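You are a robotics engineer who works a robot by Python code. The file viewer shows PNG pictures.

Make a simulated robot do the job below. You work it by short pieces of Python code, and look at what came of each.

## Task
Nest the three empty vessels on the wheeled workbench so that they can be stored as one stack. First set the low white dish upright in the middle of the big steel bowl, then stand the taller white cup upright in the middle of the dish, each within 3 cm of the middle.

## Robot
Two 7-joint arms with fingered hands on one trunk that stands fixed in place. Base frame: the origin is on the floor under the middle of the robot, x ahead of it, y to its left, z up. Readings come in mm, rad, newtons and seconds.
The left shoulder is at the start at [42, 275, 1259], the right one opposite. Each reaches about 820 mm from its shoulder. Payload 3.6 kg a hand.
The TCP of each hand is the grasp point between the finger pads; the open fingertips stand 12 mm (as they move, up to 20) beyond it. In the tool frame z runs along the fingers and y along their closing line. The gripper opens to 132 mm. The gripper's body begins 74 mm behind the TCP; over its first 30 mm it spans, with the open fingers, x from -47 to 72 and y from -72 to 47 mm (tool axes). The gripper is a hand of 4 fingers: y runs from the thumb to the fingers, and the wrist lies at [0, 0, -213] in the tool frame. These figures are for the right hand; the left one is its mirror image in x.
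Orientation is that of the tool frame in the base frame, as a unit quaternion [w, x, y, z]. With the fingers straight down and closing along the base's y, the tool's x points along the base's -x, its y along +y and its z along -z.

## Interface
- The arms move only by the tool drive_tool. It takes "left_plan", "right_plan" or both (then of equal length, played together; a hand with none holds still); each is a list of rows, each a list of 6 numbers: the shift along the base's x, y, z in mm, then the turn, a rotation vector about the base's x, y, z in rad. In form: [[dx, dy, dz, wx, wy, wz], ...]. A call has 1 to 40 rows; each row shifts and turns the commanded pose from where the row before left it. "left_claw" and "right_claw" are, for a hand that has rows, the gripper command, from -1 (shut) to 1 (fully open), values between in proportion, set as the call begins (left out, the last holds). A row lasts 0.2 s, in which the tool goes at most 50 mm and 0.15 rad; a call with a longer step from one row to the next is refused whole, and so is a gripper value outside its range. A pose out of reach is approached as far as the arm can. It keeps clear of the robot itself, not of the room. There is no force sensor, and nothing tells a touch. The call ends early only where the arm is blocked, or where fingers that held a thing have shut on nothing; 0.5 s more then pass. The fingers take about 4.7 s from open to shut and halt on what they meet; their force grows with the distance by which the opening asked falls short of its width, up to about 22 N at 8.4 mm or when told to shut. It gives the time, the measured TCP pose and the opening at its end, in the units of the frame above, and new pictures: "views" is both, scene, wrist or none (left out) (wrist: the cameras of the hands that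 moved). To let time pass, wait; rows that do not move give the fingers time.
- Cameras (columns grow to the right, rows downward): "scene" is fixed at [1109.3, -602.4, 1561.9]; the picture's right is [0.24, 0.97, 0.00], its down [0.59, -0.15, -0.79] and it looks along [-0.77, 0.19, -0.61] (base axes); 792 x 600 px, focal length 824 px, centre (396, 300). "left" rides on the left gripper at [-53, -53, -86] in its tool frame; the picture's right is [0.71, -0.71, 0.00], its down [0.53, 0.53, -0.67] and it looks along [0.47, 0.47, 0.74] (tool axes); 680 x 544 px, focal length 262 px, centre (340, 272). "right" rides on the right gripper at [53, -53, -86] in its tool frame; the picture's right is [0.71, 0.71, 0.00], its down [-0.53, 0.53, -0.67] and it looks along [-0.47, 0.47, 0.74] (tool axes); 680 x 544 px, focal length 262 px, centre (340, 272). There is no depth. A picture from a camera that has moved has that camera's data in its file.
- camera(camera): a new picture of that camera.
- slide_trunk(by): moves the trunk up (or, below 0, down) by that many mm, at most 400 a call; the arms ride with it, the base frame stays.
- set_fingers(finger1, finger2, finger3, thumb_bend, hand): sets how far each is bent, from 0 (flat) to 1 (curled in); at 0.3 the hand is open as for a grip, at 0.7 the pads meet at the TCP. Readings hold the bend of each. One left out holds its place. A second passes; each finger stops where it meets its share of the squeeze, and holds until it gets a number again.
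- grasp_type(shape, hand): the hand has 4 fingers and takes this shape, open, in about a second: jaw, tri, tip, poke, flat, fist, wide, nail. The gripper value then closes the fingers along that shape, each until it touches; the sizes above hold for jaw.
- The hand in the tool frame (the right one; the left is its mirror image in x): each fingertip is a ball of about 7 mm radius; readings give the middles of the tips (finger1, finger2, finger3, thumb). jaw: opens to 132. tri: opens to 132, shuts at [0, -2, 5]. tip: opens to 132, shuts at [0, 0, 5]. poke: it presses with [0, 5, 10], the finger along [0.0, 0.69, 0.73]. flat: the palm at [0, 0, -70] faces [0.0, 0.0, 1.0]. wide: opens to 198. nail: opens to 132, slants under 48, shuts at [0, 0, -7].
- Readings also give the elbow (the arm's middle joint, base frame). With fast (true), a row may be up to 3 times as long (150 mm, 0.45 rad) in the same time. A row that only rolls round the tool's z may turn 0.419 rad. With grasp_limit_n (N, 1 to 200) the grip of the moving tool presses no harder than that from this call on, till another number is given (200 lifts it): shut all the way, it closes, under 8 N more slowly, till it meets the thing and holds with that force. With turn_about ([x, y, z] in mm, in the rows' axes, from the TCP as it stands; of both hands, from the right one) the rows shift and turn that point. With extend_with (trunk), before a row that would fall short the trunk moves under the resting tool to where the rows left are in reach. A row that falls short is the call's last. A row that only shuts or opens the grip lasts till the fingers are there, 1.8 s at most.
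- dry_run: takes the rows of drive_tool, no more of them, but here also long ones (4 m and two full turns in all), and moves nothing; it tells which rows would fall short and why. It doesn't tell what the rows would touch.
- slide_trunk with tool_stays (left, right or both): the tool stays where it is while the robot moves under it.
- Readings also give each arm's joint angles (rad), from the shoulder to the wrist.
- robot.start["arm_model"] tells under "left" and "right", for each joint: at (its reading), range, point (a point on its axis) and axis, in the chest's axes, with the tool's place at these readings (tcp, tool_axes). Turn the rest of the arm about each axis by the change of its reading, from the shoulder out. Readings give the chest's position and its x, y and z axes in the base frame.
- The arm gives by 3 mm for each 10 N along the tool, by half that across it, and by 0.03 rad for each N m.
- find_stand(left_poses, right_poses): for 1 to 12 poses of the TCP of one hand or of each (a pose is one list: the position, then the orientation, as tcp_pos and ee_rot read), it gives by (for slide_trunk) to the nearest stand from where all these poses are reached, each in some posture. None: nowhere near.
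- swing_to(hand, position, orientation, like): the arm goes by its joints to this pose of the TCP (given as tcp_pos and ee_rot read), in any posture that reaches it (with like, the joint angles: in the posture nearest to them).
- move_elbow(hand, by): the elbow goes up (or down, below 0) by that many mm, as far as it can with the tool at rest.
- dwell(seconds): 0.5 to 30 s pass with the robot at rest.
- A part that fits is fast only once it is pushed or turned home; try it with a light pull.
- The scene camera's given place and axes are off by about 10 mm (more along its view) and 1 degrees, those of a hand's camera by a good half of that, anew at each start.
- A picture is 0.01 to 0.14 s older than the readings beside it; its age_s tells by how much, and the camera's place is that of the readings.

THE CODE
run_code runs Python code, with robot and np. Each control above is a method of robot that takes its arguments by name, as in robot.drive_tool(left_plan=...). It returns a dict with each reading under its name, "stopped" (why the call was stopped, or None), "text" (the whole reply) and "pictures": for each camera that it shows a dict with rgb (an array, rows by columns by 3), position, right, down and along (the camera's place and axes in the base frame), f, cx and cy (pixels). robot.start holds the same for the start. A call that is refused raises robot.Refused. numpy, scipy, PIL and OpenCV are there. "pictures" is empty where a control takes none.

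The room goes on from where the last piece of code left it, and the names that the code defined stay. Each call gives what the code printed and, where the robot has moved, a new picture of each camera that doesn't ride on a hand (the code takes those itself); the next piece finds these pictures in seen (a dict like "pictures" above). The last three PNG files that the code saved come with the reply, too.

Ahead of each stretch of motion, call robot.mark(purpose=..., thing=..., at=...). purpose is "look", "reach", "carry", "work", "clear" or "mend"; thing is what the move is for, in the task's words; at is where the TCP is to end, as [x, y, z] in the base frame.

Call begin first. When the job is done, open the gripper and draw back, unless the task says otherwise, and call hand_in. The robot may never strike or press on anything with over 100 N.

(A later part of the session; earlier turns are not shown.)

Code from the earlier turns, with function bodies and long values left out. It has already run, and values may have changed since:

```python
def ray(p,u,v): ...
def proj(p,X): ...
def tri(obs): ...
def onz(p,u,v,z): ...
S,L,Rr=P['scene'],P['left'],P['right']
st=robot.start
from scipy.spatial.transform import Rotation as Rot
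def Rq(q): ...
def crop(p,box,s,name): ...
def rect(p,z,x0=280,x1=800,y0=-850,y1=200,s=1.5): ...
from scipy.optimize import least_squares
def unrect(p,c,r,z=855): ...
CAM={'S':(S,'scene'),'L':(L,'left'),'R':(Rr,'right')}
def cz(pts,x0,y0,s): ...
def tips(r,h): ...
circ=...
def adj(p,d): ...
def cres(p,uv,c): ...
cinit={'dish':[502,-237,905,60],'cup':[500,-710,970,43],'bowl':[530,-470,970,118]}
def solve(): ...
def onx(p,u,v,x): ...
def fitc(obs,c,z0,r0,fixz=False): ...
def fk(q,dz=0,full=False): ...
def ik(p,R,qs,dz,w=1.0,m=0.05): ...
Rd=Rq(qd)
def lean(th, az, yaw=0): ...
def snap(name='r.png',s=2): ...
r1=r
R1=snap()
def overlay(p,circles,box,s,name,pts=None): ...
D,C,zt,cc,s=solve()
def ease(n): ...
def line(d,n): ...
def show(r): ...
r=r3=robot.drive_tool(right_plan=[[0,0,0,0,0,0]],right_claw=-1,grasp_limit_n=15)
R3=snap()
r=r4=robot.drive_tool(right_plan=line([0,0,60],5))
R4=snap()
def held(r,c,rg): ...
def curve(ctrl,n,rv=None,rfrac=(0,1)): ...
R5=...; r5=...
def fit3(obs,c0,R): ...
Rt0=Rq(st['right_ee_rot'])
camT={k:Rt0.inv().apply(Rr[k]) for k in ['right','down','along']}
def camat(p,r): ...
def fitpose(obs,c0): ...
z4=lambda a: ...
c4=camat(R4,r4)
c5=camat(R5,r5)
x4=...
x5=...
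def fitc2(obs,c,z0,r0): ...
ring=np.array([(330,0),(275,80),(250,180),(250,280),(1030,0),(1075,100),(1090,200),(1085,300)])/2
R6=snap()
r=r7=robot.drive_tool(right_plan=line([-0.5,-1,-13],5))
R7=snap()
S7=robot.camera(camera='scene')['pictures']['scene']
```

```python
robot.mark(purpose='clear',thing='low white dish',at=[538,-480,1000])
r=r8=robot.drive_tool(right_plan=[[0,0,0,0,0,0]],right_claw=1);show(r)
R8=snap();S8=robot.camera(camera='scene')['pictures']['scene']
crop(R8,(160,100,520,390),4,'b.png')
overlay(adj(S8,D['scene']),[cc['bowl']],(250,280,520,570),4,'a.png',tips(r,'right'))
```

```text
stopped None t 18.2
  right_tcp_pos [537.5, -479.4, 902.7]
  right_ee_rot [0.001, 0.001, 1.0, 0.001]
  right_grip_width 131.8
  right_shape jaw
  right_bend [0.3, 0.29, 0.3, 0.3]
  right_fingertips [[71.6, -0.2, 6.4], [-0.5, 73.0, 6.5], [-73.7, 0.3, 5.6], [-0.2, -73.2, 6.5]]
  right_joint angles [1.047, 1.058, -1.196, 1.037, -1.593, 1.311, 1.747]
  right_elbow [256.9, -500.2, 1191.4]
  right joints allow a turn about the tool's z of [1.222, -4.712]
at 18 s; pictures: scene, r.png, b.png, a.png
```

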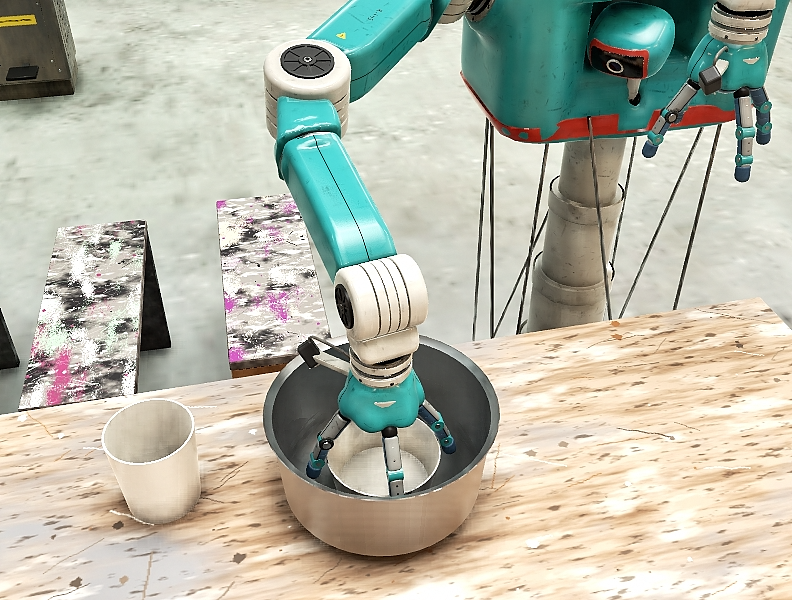

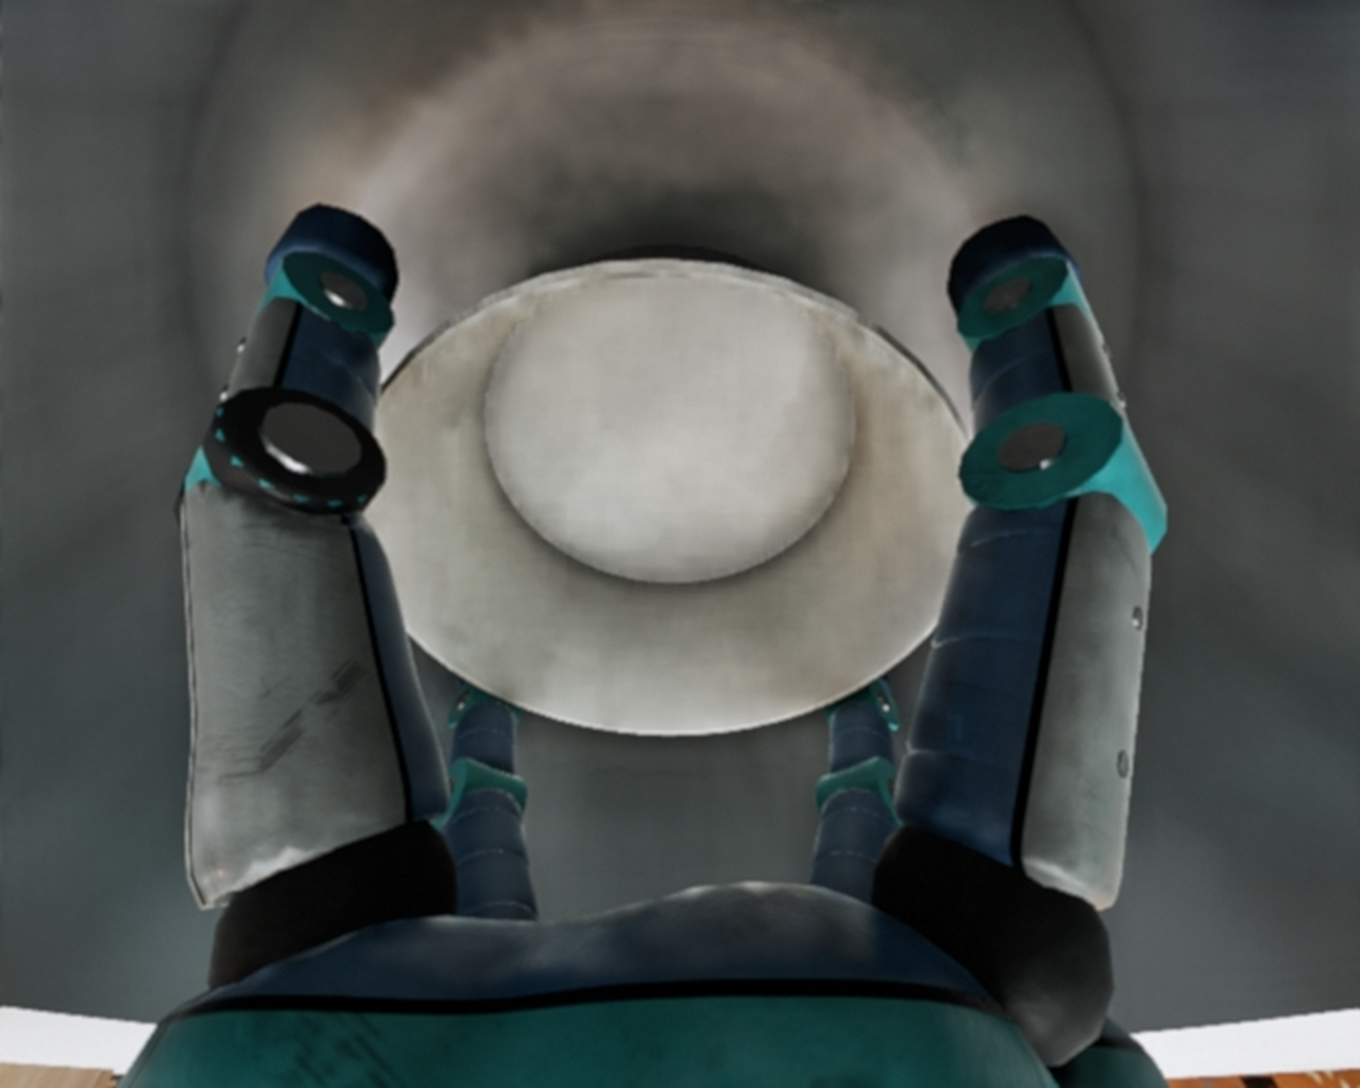

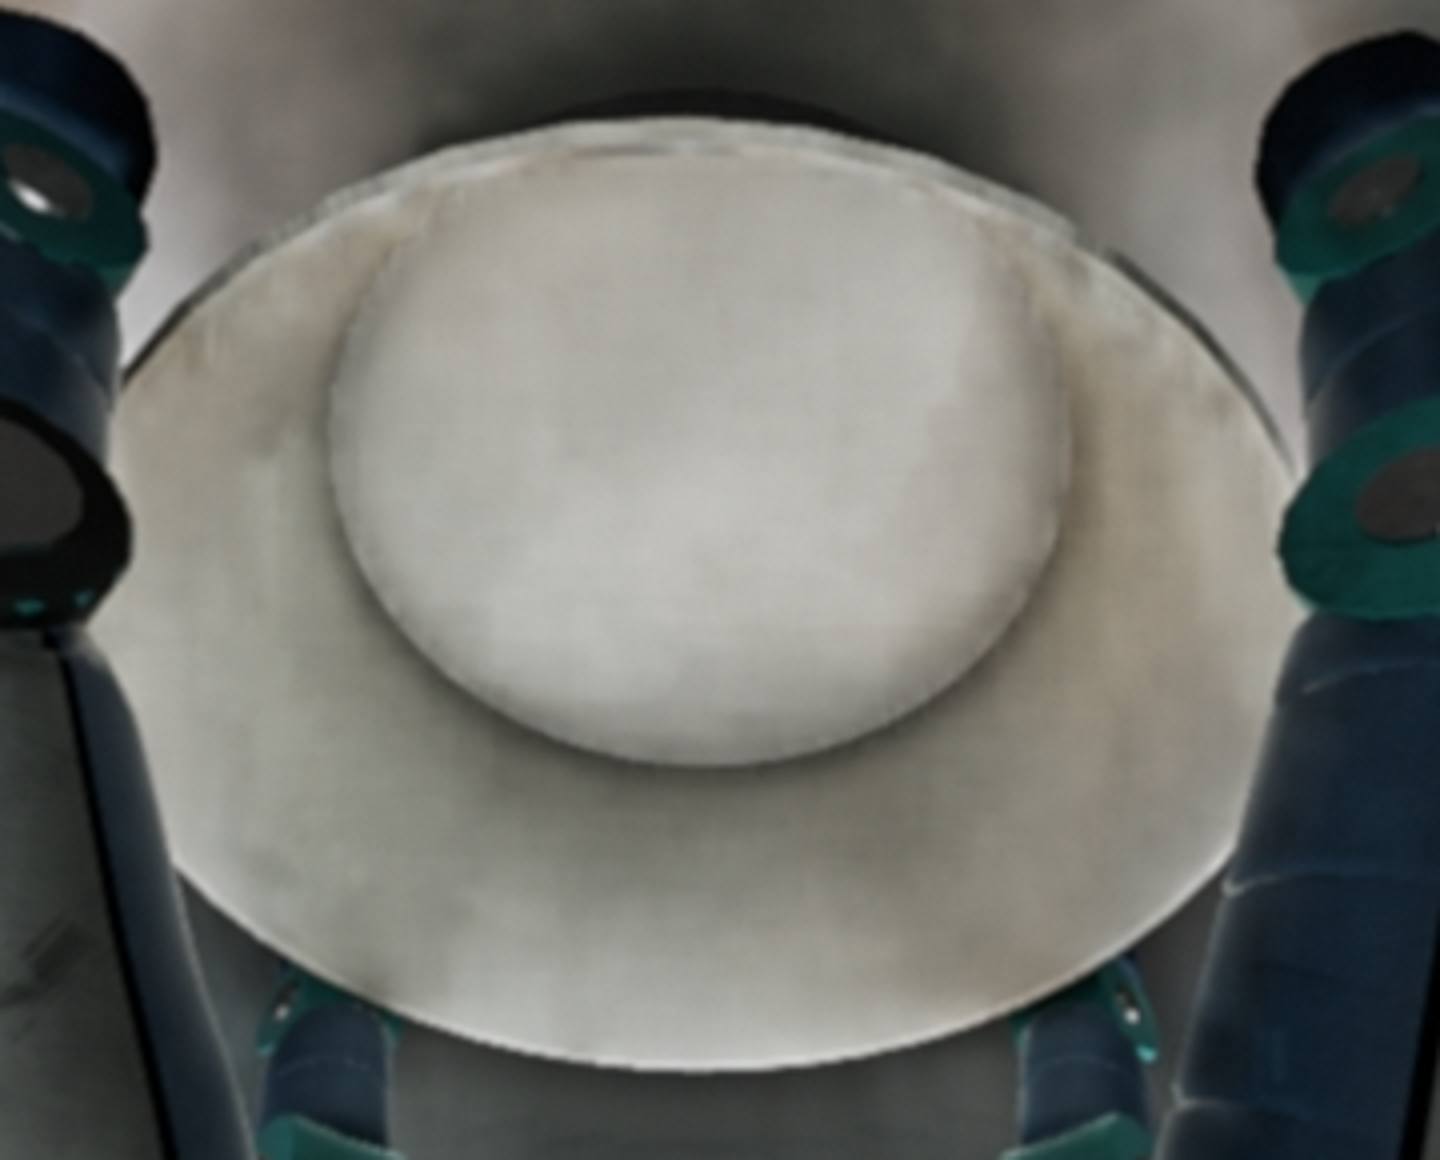

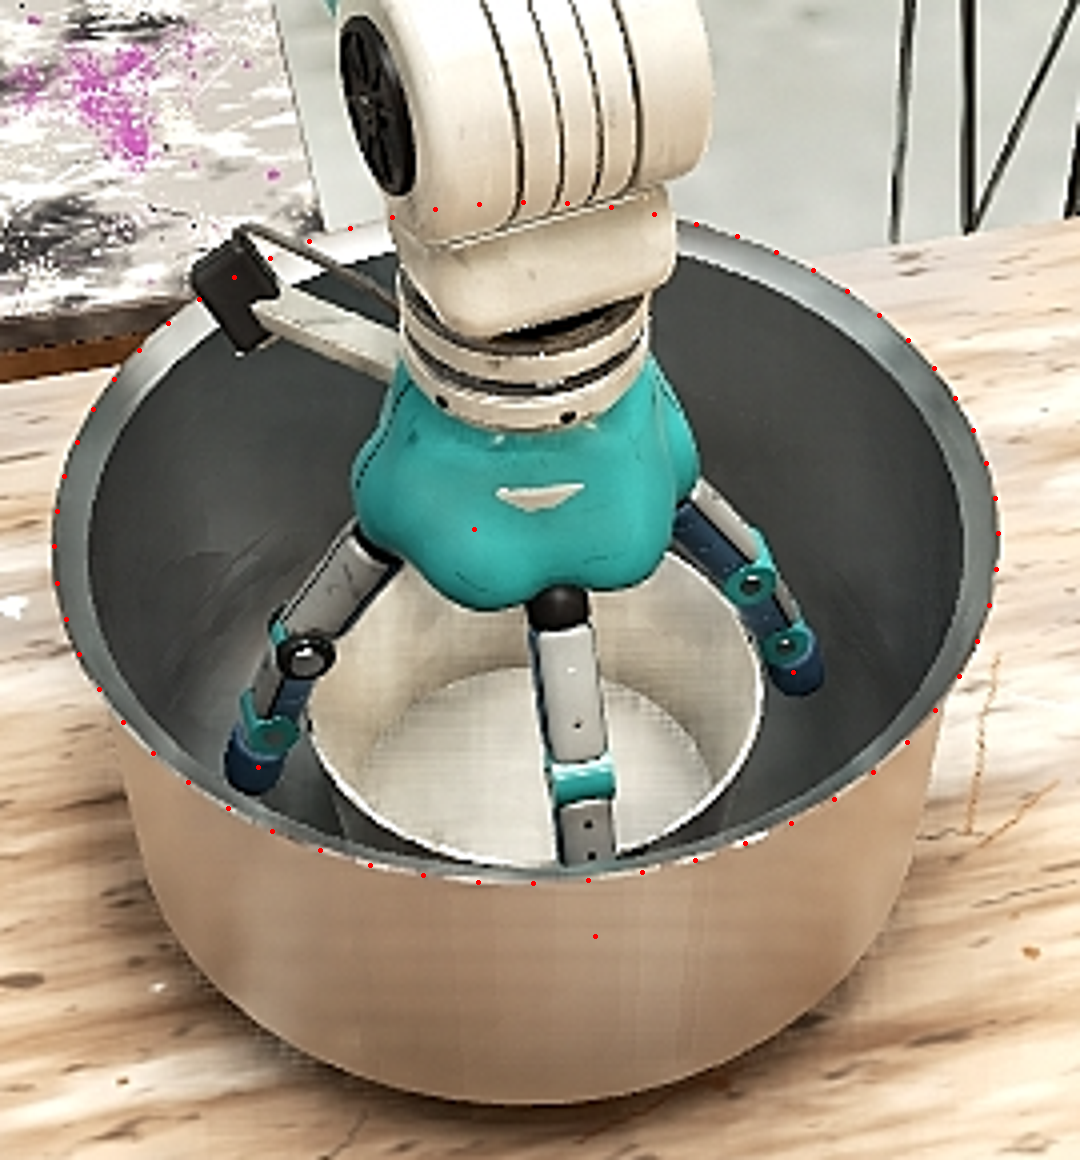

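```python
r=r9=robot.drive_tool(right_plan=line([1,0,98],6));show(r)
R9=snap();S9=robot.camera(camera='scene')['pictures']['scene']
dishn=[539.5,-479.5,912,60.4]
overlay(camat(R9,r9),[cc['bowl'],dishn,[539.5,-479.5,864.5,49.3]],(150,20,530,330),4,'r.png')
overlay(adj(S9,D['scene']),[cc['bowl'],dishn],(250,280,520,570),4,'a.png',tips(r,'right'))
p=np.array(r9['right_tcp_pos']);g=np.array([498.5,-711.3,944])
for th in [0.14,0.16,0.18,0.2,0.22]:
    rv=(lean(th,-np.pi/4)*Rd.inv()).as_rotvec()
    print(th,robot.dry_run(right_plan=[[0,0,30,0,0,0],[g[0]-p[0],g[1]-p[1],0,*rv],[0,0,g[2]-p[2]-30,0,0,0],[0,0,150,0,0,0],[41,231,0,0,0,0],[0,0,-144,0,0,0]])['text'].split('\n')[0])
```

```text
stopped None t 19.8
  right_tcp_pos [537.8, -481.3, 999.7]
  right_ee_rot [0.001, 0.001, 1.0, 0.001]
  right_grip_width 132.0
  right_shape jaw
  right_bend [0.3, 0.3, 0.3, 0.3]
  right_fingertips [[71.6, -0.6, 5.1], [-0.4, 73.4, 4.9], [-73.7, 0.3, 5.6], [-0.6, -72.6, 5.5]]
  right_joint angles [1.173, 1.171, -1.157, 1.143, -1.55, 1.485, 1.782]
  right_elbow [249.2, -511.9, 1239.3]
  right joints allow a turn about the tool's z of [1.222, -4.712]
0.14 right hand would fall short: row 3 (row 3: the arm is stretched; short by 11.0 mm and 0.0 rad; another posture of the arm reaches the last pose; with extend_with the robot looks for a place from which the rows are in reach)
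0.16 every row is in reach
0.18 every row is in reach
0.2 every row is in reach
0.22 every row is in reach
at 20 s; pictures: scene, r.png, a.png
```

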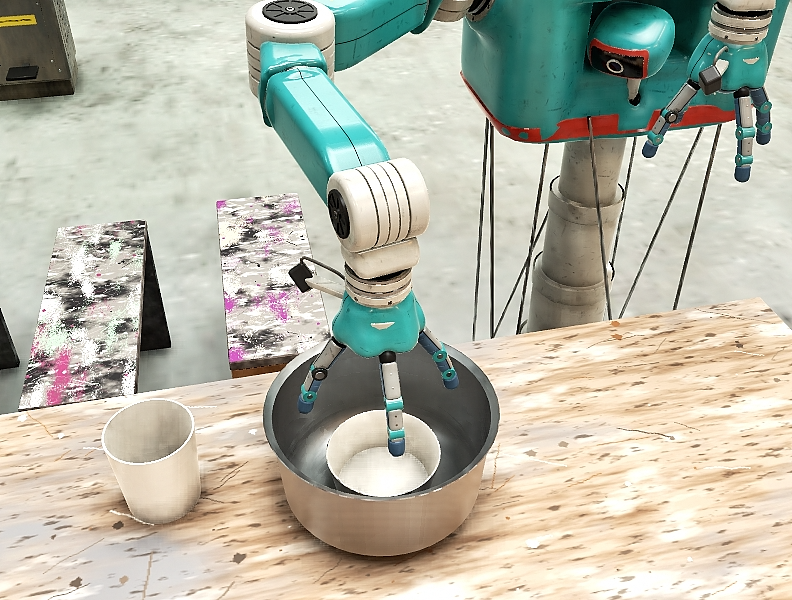

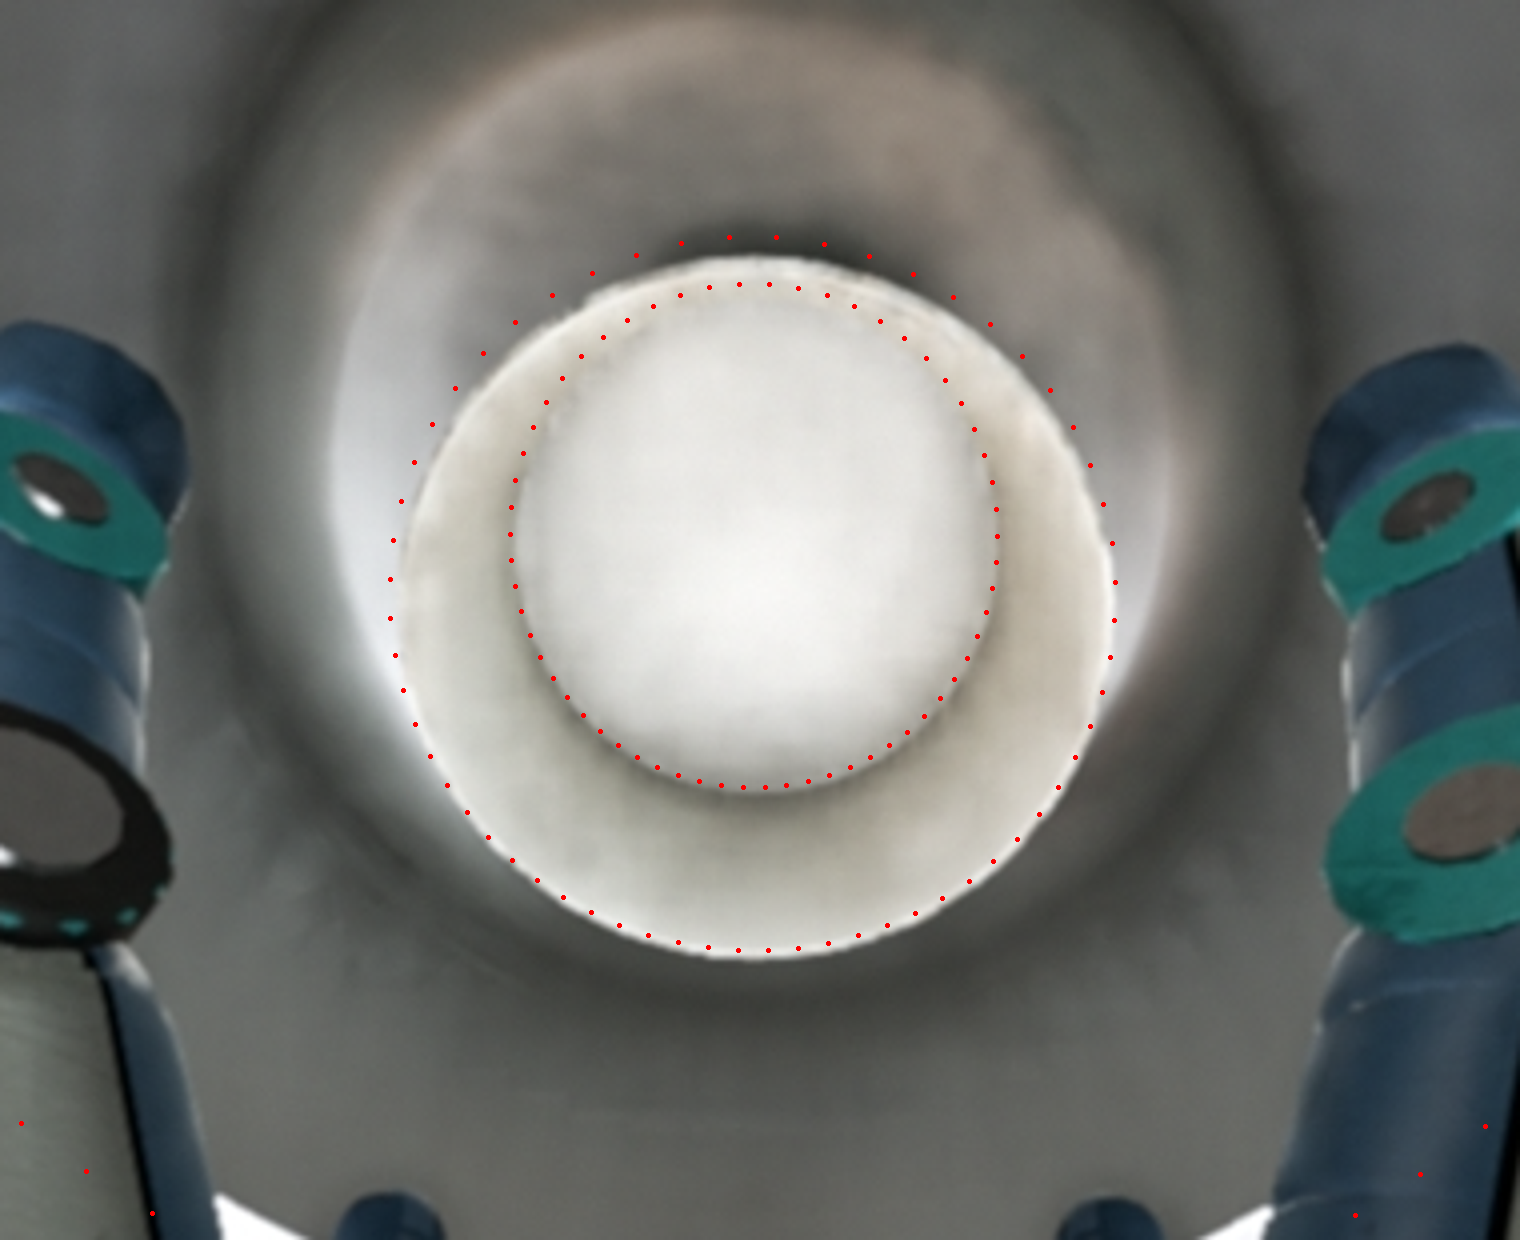

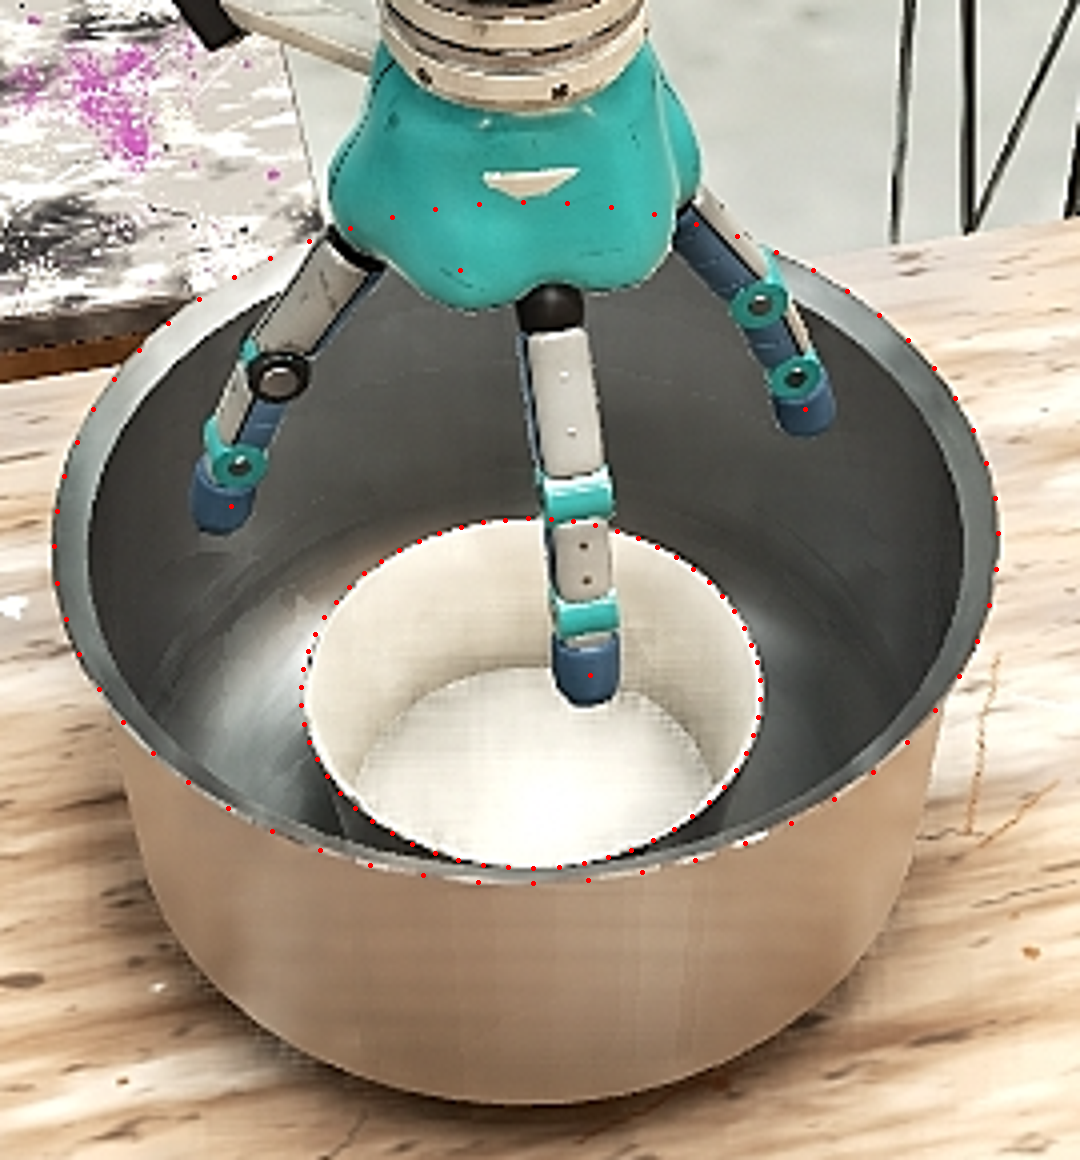

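```python
robot.mark(purpose='reach',thing='taller white cup',at=[498.5,-711.3,944])
rv=(lean(0.19,-np.pi/4)*Rd.inv()).as_rotvec()
p=np.array([538.3,-480.3,1000.5])
plan,Pp=curve([p,[534,-505,1036],[502,-692,1036],[498.5,-711.3,995]],11,rv,(0.05,0.85))
print(Pp.round(),np.linalg.norm(np.array(plan)[:,:3],axis=1).max())
dr=robot.dry_run(right_plan=plan+line([0,0,-51],4))['text'];print(dr)
if dr.startswith('every'):
    r=r10=robot.drive_tool(right_plan=plan,right_claw=0.8);show(r)
    R10=snap();S10=robot.camera(camera='scene')['pictures']['scene']
    overlay(adj(S10,D['scene']),[cc['cup']],(50,280,290,540),4,'b.png',tips(r,'right'))
    overlay(camat(R10,r),[cc['cup'],cc['bowl']],(0,0,680,544),2,'r.png',tips(r,'right'))
```

```text
[[ 538. -480. 1000.]
 [ 538. -484. 1005.]
 [ 536. -496. 1016.]
 [ 532. -518. 1026.]
 [ 527. -547. 1033.]
 [ 521. -580. 1036.]
 [ 515. -615. 1036.]
 [ 510. -648. 1032.]
 [ 505. -677. 1024.]
 [ 501. -698. 1012.]
 [ 499. -708. 1000.]
 [ 498. -711.  995.]] 34.92614400331837
every row is in reach
right fingertips at the last pose, as now bent (base frame): [[428.0, -713.0, 930.0], [500.0, -640.0, 929.0], [571.0, -712.0, 949.0], [498.0, -785.0, 949.0]]
stopped None t 22.4
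  right_tcp_pos [499.8, -711.7, 995.4]
  right_ee_rot [0.067, 0.0, 0.996, -0.065]
  right_grip_width 118.7
  right_shape jaw
  right_bend [0.34, 0.34, 0.34, 0.35]
  right_fingertips [[66.1, 0.2, 5.6], [0.5, 64.7, 5.9], [-65.8, -0.4, 4.9], [-0.2, -65.8, 4.9]]
  right_joint angles [1.068, 1.248, -1.114, 0.585, -1.545, 1.293, 1.133]
  right_elbow [227.2, -530.9, 1232.3]
  right joints allow a turn about the tool's z of [1.745, -4.014]
at 22 s; pictures: scene, b.png, r.png
```

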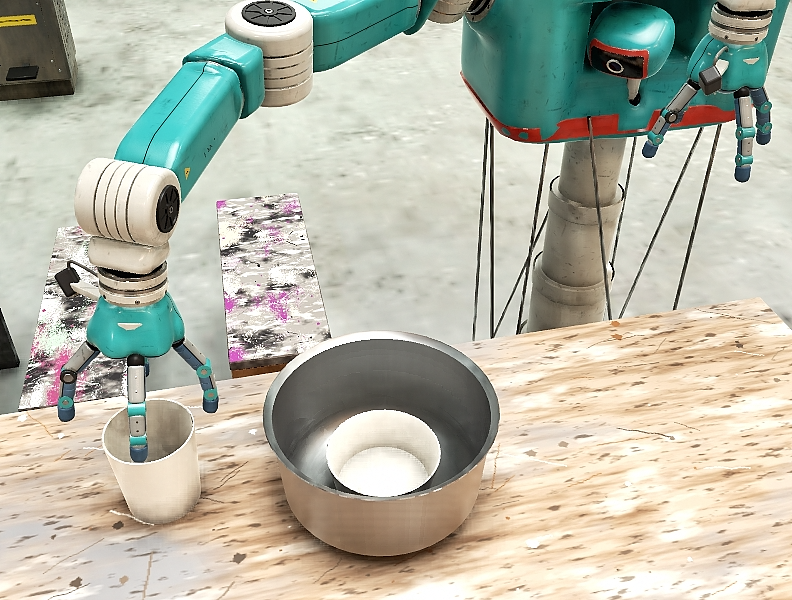

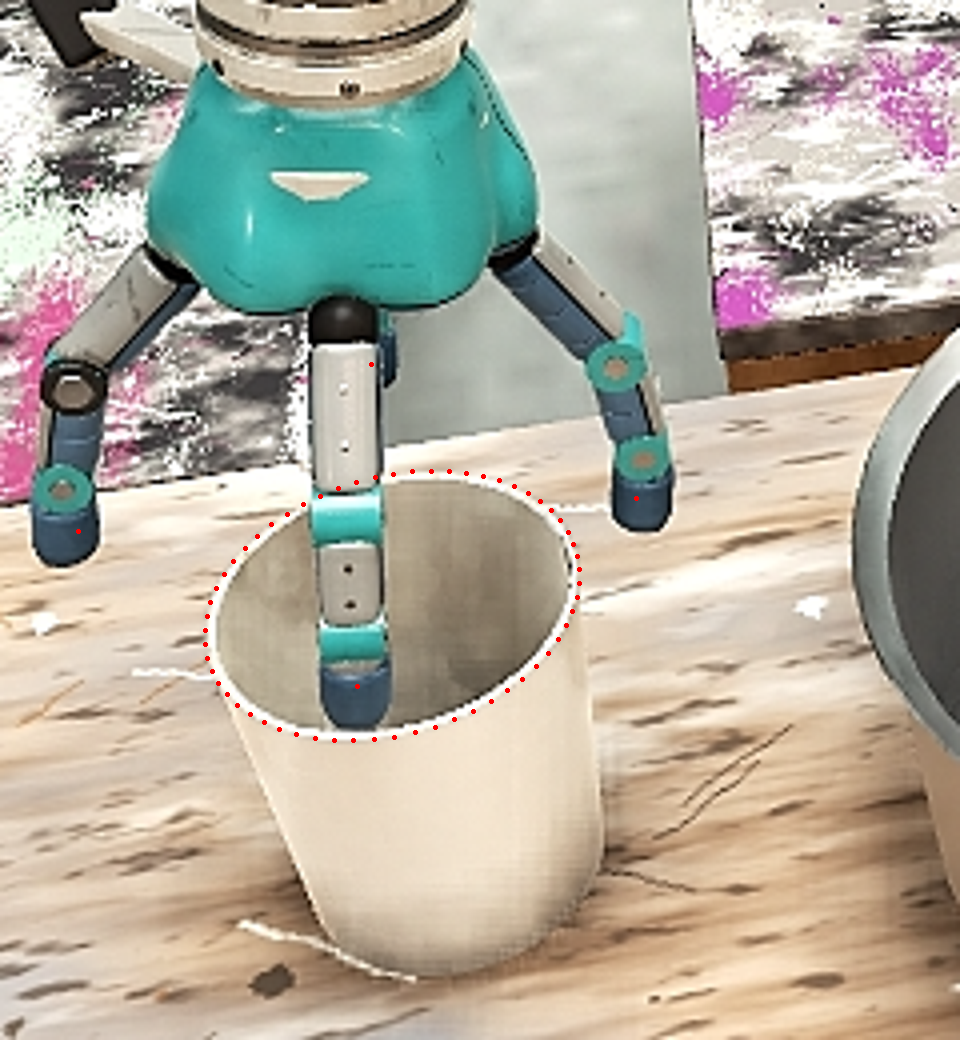

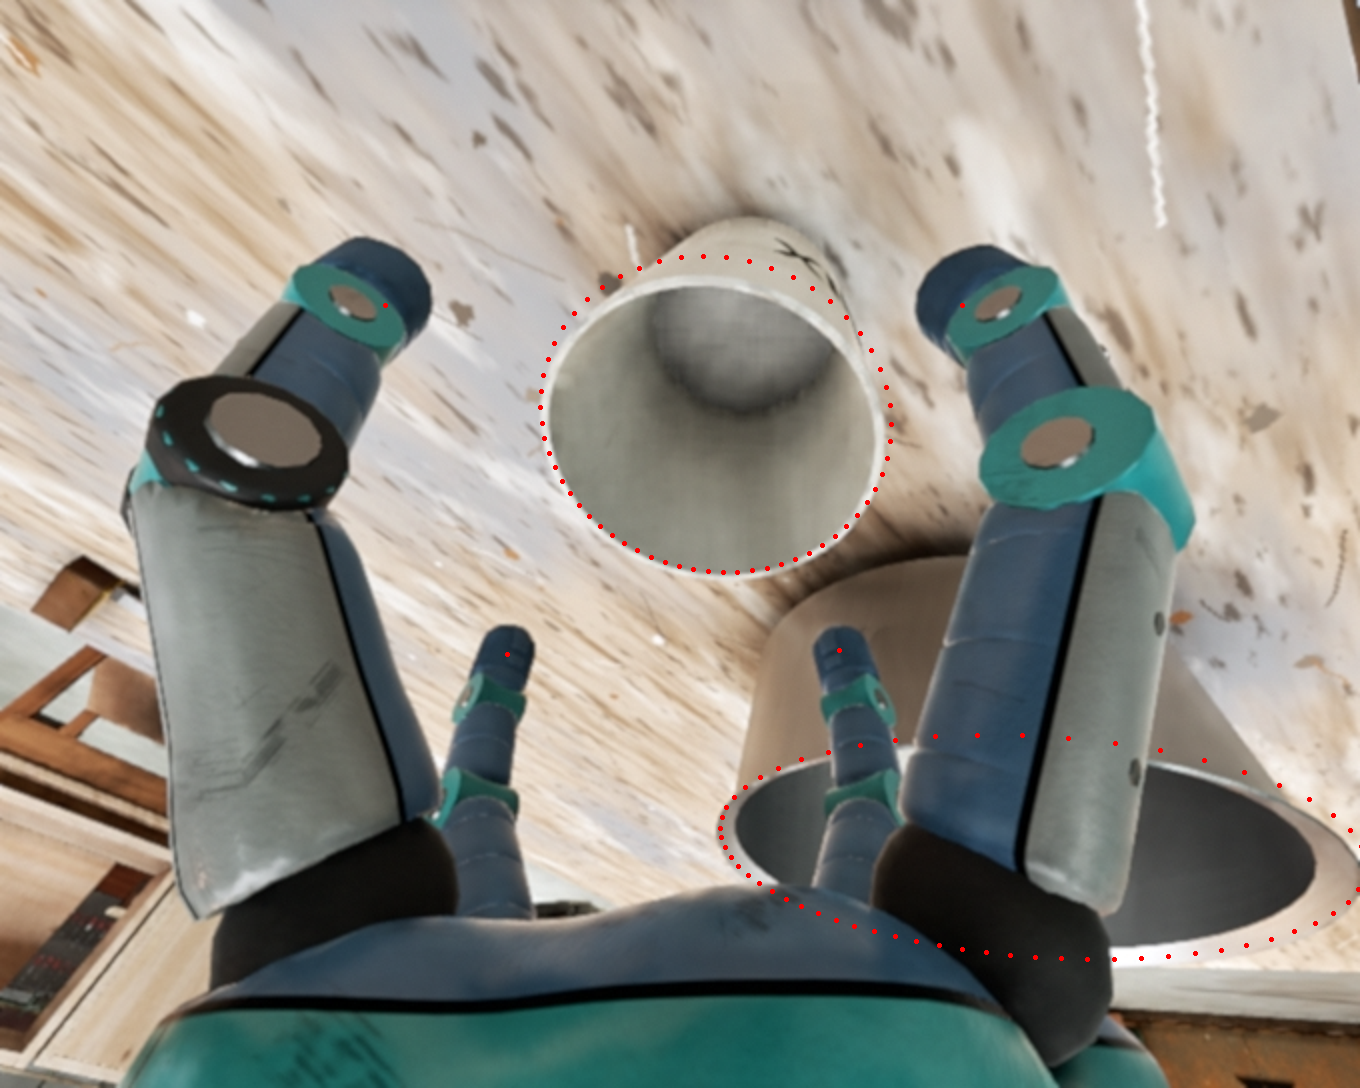

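```python
def camnom(p,r):
    R=Rq(r['right_ee_rot']);q=dict(p)
    for k in ['right','down','along']:q[k]=R.apply(camT[k])
    q['position']=R.apply(camT['position'])+r['right_tcp_pos'];return q
CAM['R']=(camnom(Rr,st),'right');CAM['R1']=(camnom(R1,r1),'right');CAM['R10']=(camnom(R10,r10),'right');CAM['R3']=(camnom(R3,r3),'right');CAM['R9']=(camnom(R9,r9),'right')
circ['cup'].append(('R10',np.array([(541,420),(556,355),(610,298),(695,276),(780,291),(850,342),(886,430),(868,505),(810,560),(725,580),(640,560),(570,503)])/2))
circ['bowl'].append(('R10',np.array([(716,830),(740,790),(810,760),(1160,762),(1280,797),(1345,845),(1320,924),(1240,953),(1130,965),(745,878)])/2))
circ['dish'].append(('R3',z4([(72,560),(100,700),(200,845),(500,1003),(700,1033),(900,1008),(1180,868),(1285,720),(1310,600),(1050,160),(880,92),(520,90),(350,155)])))
circ['dish2']=[('R9',cz([(400,600),(425,470),(510,350),(650,270),(760,255),(880,275),(1010,360),(1090,480),(1114,610),(1080,760),(972,888),(770,962),(590,918),(465,810)],150,20,4)),
('S',cz([(303,690),(335,600),(420,540),(510,518),(660,546),(738,612),(765,695),(738,775),(655,845),(440,853),(355,805),(315,745)],250,280,4))]
cinit['dish2']=[540,-479,912,60]
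D,C,zt,cc,s=solve()
```

```text
rms 0.6721179814208048 max 2.7787351358644967
{'scene': array([-2.007, -6.611, -7.895, -0.008, -0.006, -0.013]), 'left': array([-5.732, -0.848, -4.035,  0.   ,  0.   ,  0.003]), 'right': array([ 0.236, -1.165,  1.5  , -0.002,  0.005, -0.011])}
z 859.6901683078629 1.024279904522735
dish [ 500.087 -240.029  909.962   60.251] [0.892 0.641 0.802 0.213]
cup [ 500.867 -710.107  959.448   45.381] [0.914 0.604 0.871 0.159]
bowl [ 540.035 -479.885  979.96   117.663] [0.886 0.625 0.817 0.202]
dish2 [ 540.995 -478.464  913.548   60.117] [0.921 0.664 1.021 0.248]
at 22 s; pictures: none, as the robot has not moved
```

```python
d=np.array([500.8,-709.8,945.5])-r10['right_tcp_pos']
r=r11=robot.drive_tool(right_plan=line(d,5));show(r)
R11=snap();
overlay(camat(R11,r),[cc['cup']],(0,0,680,544),2,'a.png',tips(r,'right'))
if r['stopped'] is None and np.linalg.norm(np.array(r['right_tcp_pos'])-[500.5,-709.8,945.5])<3.5:
    r=r12=robot.drive_tool(right_plan=[[0]*6],right_claw=-1,grasp_limit_n=10);show(r)
    R12=snap();S12=robot.camera(camera='scene')['pictures']['scene']
    overlay(adj(S12,D['scene']),[cc['cup']],(50,280,290,540),4,'b.png',tips(r,'right'))
    overlay(camat(R12,r),[cc['cup']],(0,0,680,544),2,'r.png',tips(r,'right'))
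```

```text
stopped None t 23.8
  right_tcp_pos [500.9, -709.5, 946.0]
  right_ee_rot [0.067, 0.0, 0.996, -0.066]
  right_grip_width 118.7
  right_shape jaw
  right_bend [0.34, 0.34, 0.34, 0.35]
  right_fingertips [[66.1, 0.2, 5.6], [0.5, 64.7, 5.9], [-65.8, -0.4, 4.9], [-0.2, -65.8, 4.9]]
  right_joint angles [1.009, 1.166, -1.11, 0.497, -1.532, 1.211, 1.098]
  right_elbow [235.0, -523.3, 1206.5]
  right joints allow a turn about the tool's z of [1.92, -4.014]
stopped None t 26.3
  right_tcp_pos [500.7, -709.5, 945.6]
  right_ee_rot [0.067, 0.0, 0.996, -0.066]
  right_grip_width 82.2
  right_shape jaw
  right_bend [0.45, 0.45, 0.46, 0.45]
  right_fingertips [[48.3, 0.0, 5.2], [-0.6, 48.3, 5.1], [-46.1, -0.1, 4.3], [-0.6, -49.3, 4.8]]
  right_joint angles [1.007, 1.166, -1.112, 0.501, -1.532, 1.211, 1.1]
  right_elbow [231.0, -520.9, 1204.2]
  right joints allow a turn about the tool's z of [1.92, -4.014]
at 26 s; pictures: scene, a.png, b.png, r.png
```

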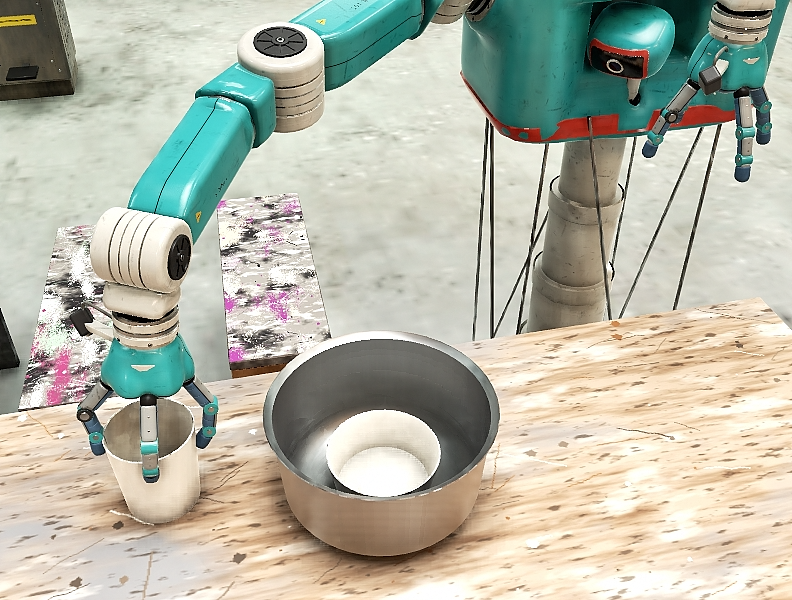

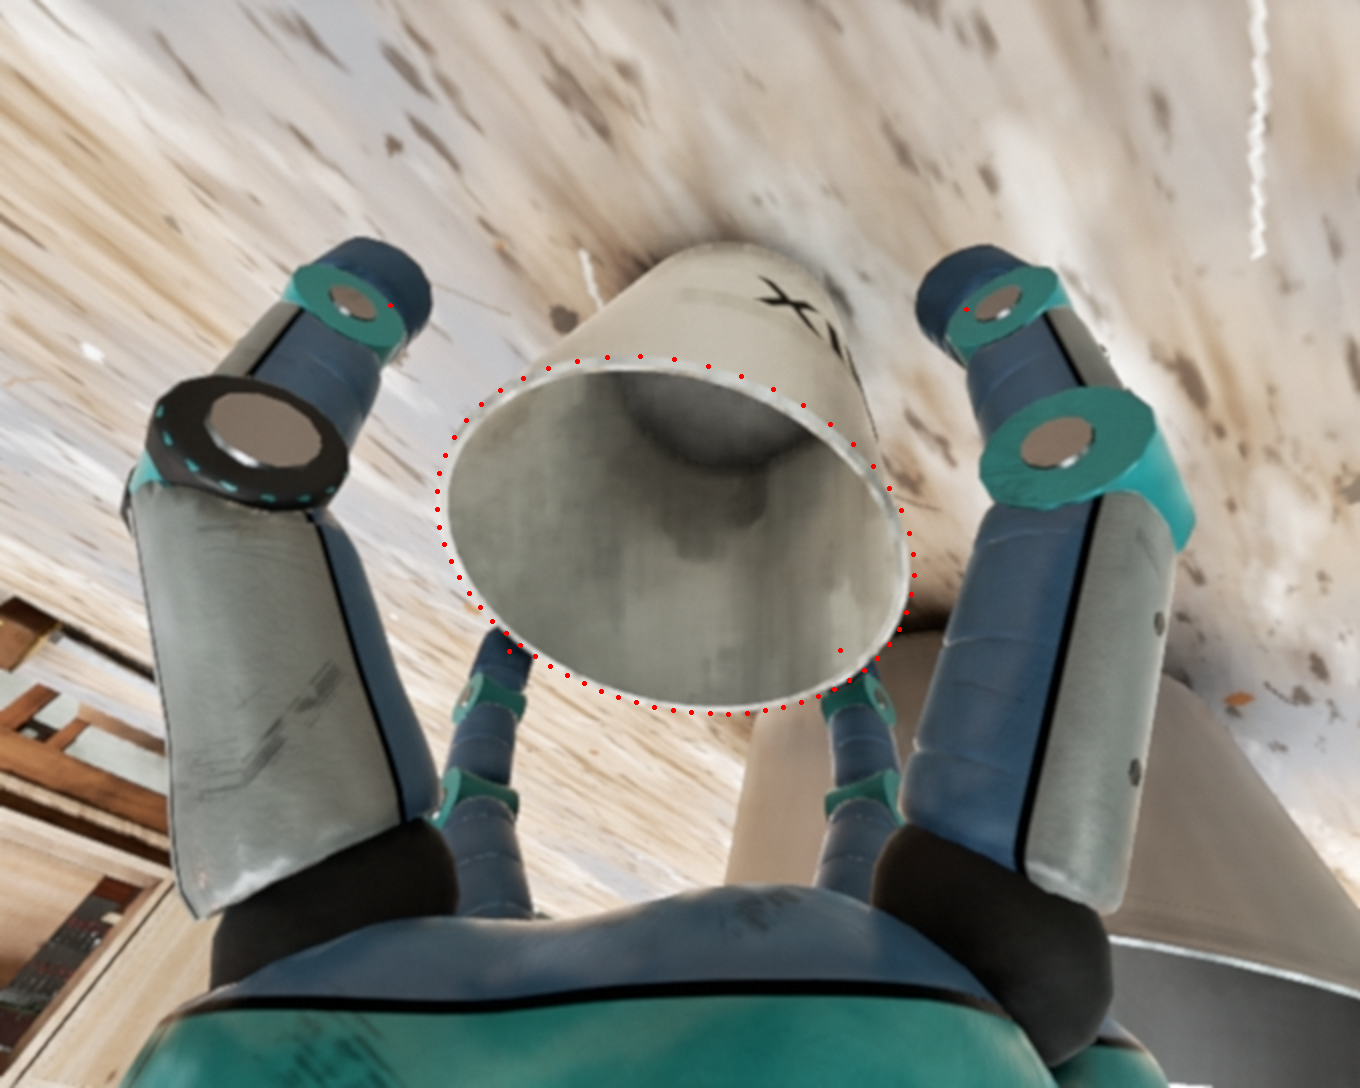

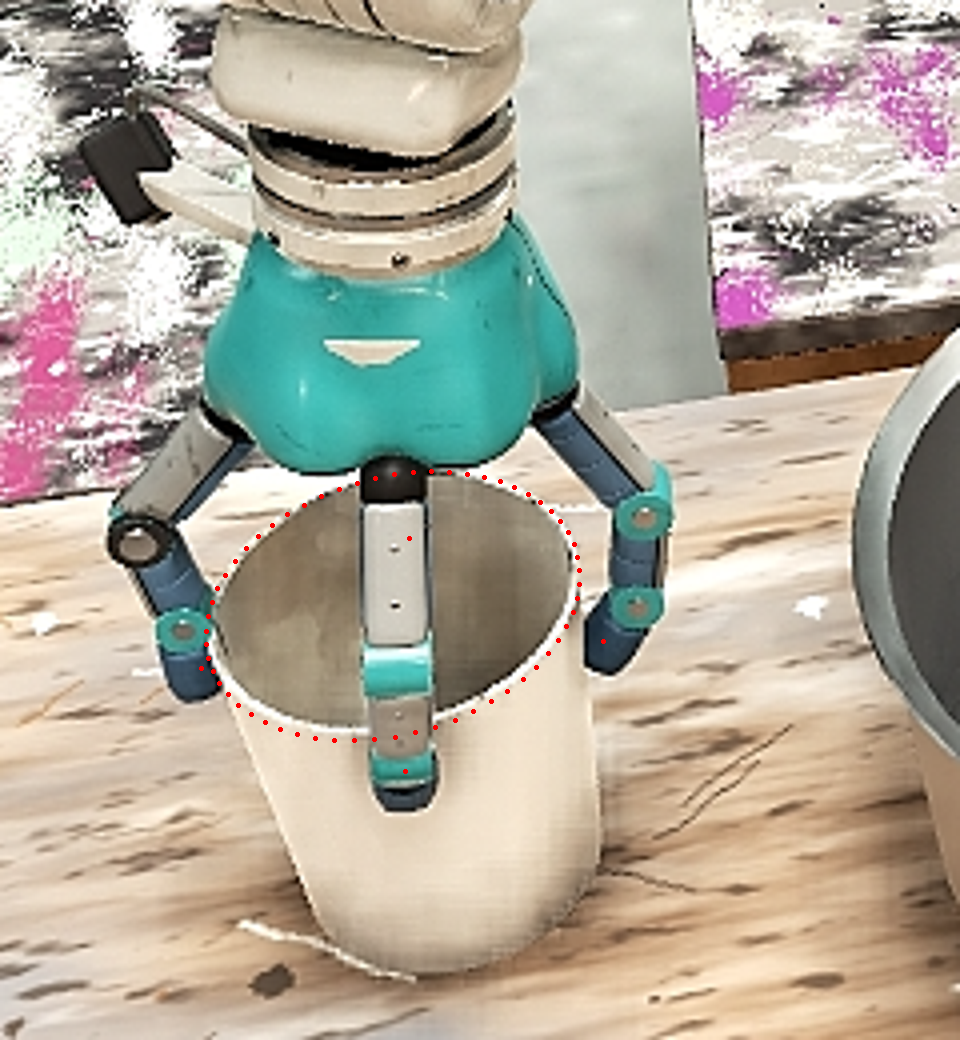

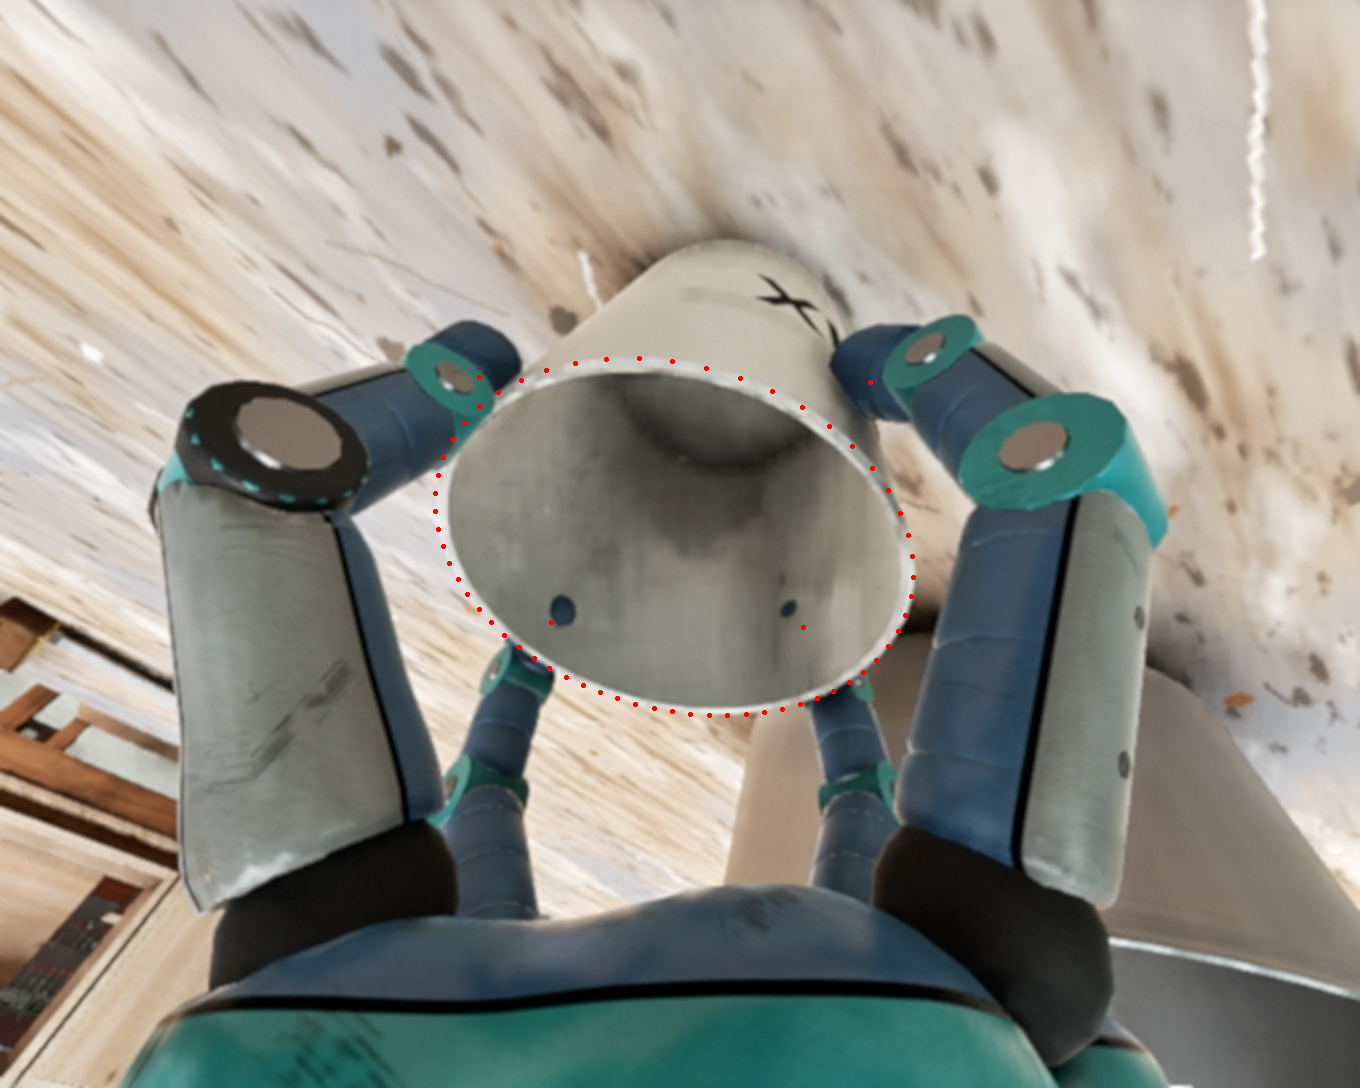

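```python
robot.mark(purpose='carry',thing='taller white cup',at=[541,-478,952])
r=r13=robot.drive_tool(right_plan=line([0,3,60],5));show(r)
R13=snap();S13=robot.camera(camera='scene')['pictures']['scene']
foot=np.array([*cc['cup'][:2],859.7,38.5])
overlay(adj(S13,D['scene']),[held(r,cc['cup'],r12),held(r,foot,r12)],(40,260,290,540),4,'b.png',tips(r,'right'))
overlay(camat(R13,r),[held(r,cc['cup'],r12),held(r,foot,r12)],(0,0,680,544),2,'r.png',tips(r,'right'))
```

```text
stopped None t 27.7
  right_tcp_pos [499.5, -707.2, 1004.3]
  right_ee_rot [0.067, 0.0, 0.996, -0.066]
  right_grip_width 82.2
  right_shape jaw
  right_bend [0.45, 0.45, 0.46, 0.45]
  right_fingertips [[48.3, 0.0, 5.2], [-0.6, 48.3, 5.1], [-46.1, -0.1, 4.3], [-0.6, -49.3, 4.8]]
  right_joint angles [1.077, 1.274, -1.115, 0.641, -1.55, 1.307, 1.169]
  right_elbow [219.4, -538.5, 1235.9]
  right joints allow a turn about the tool's z of [1.745, -4.189]
at 28 s; pictures: scene, b.png, r.png
```

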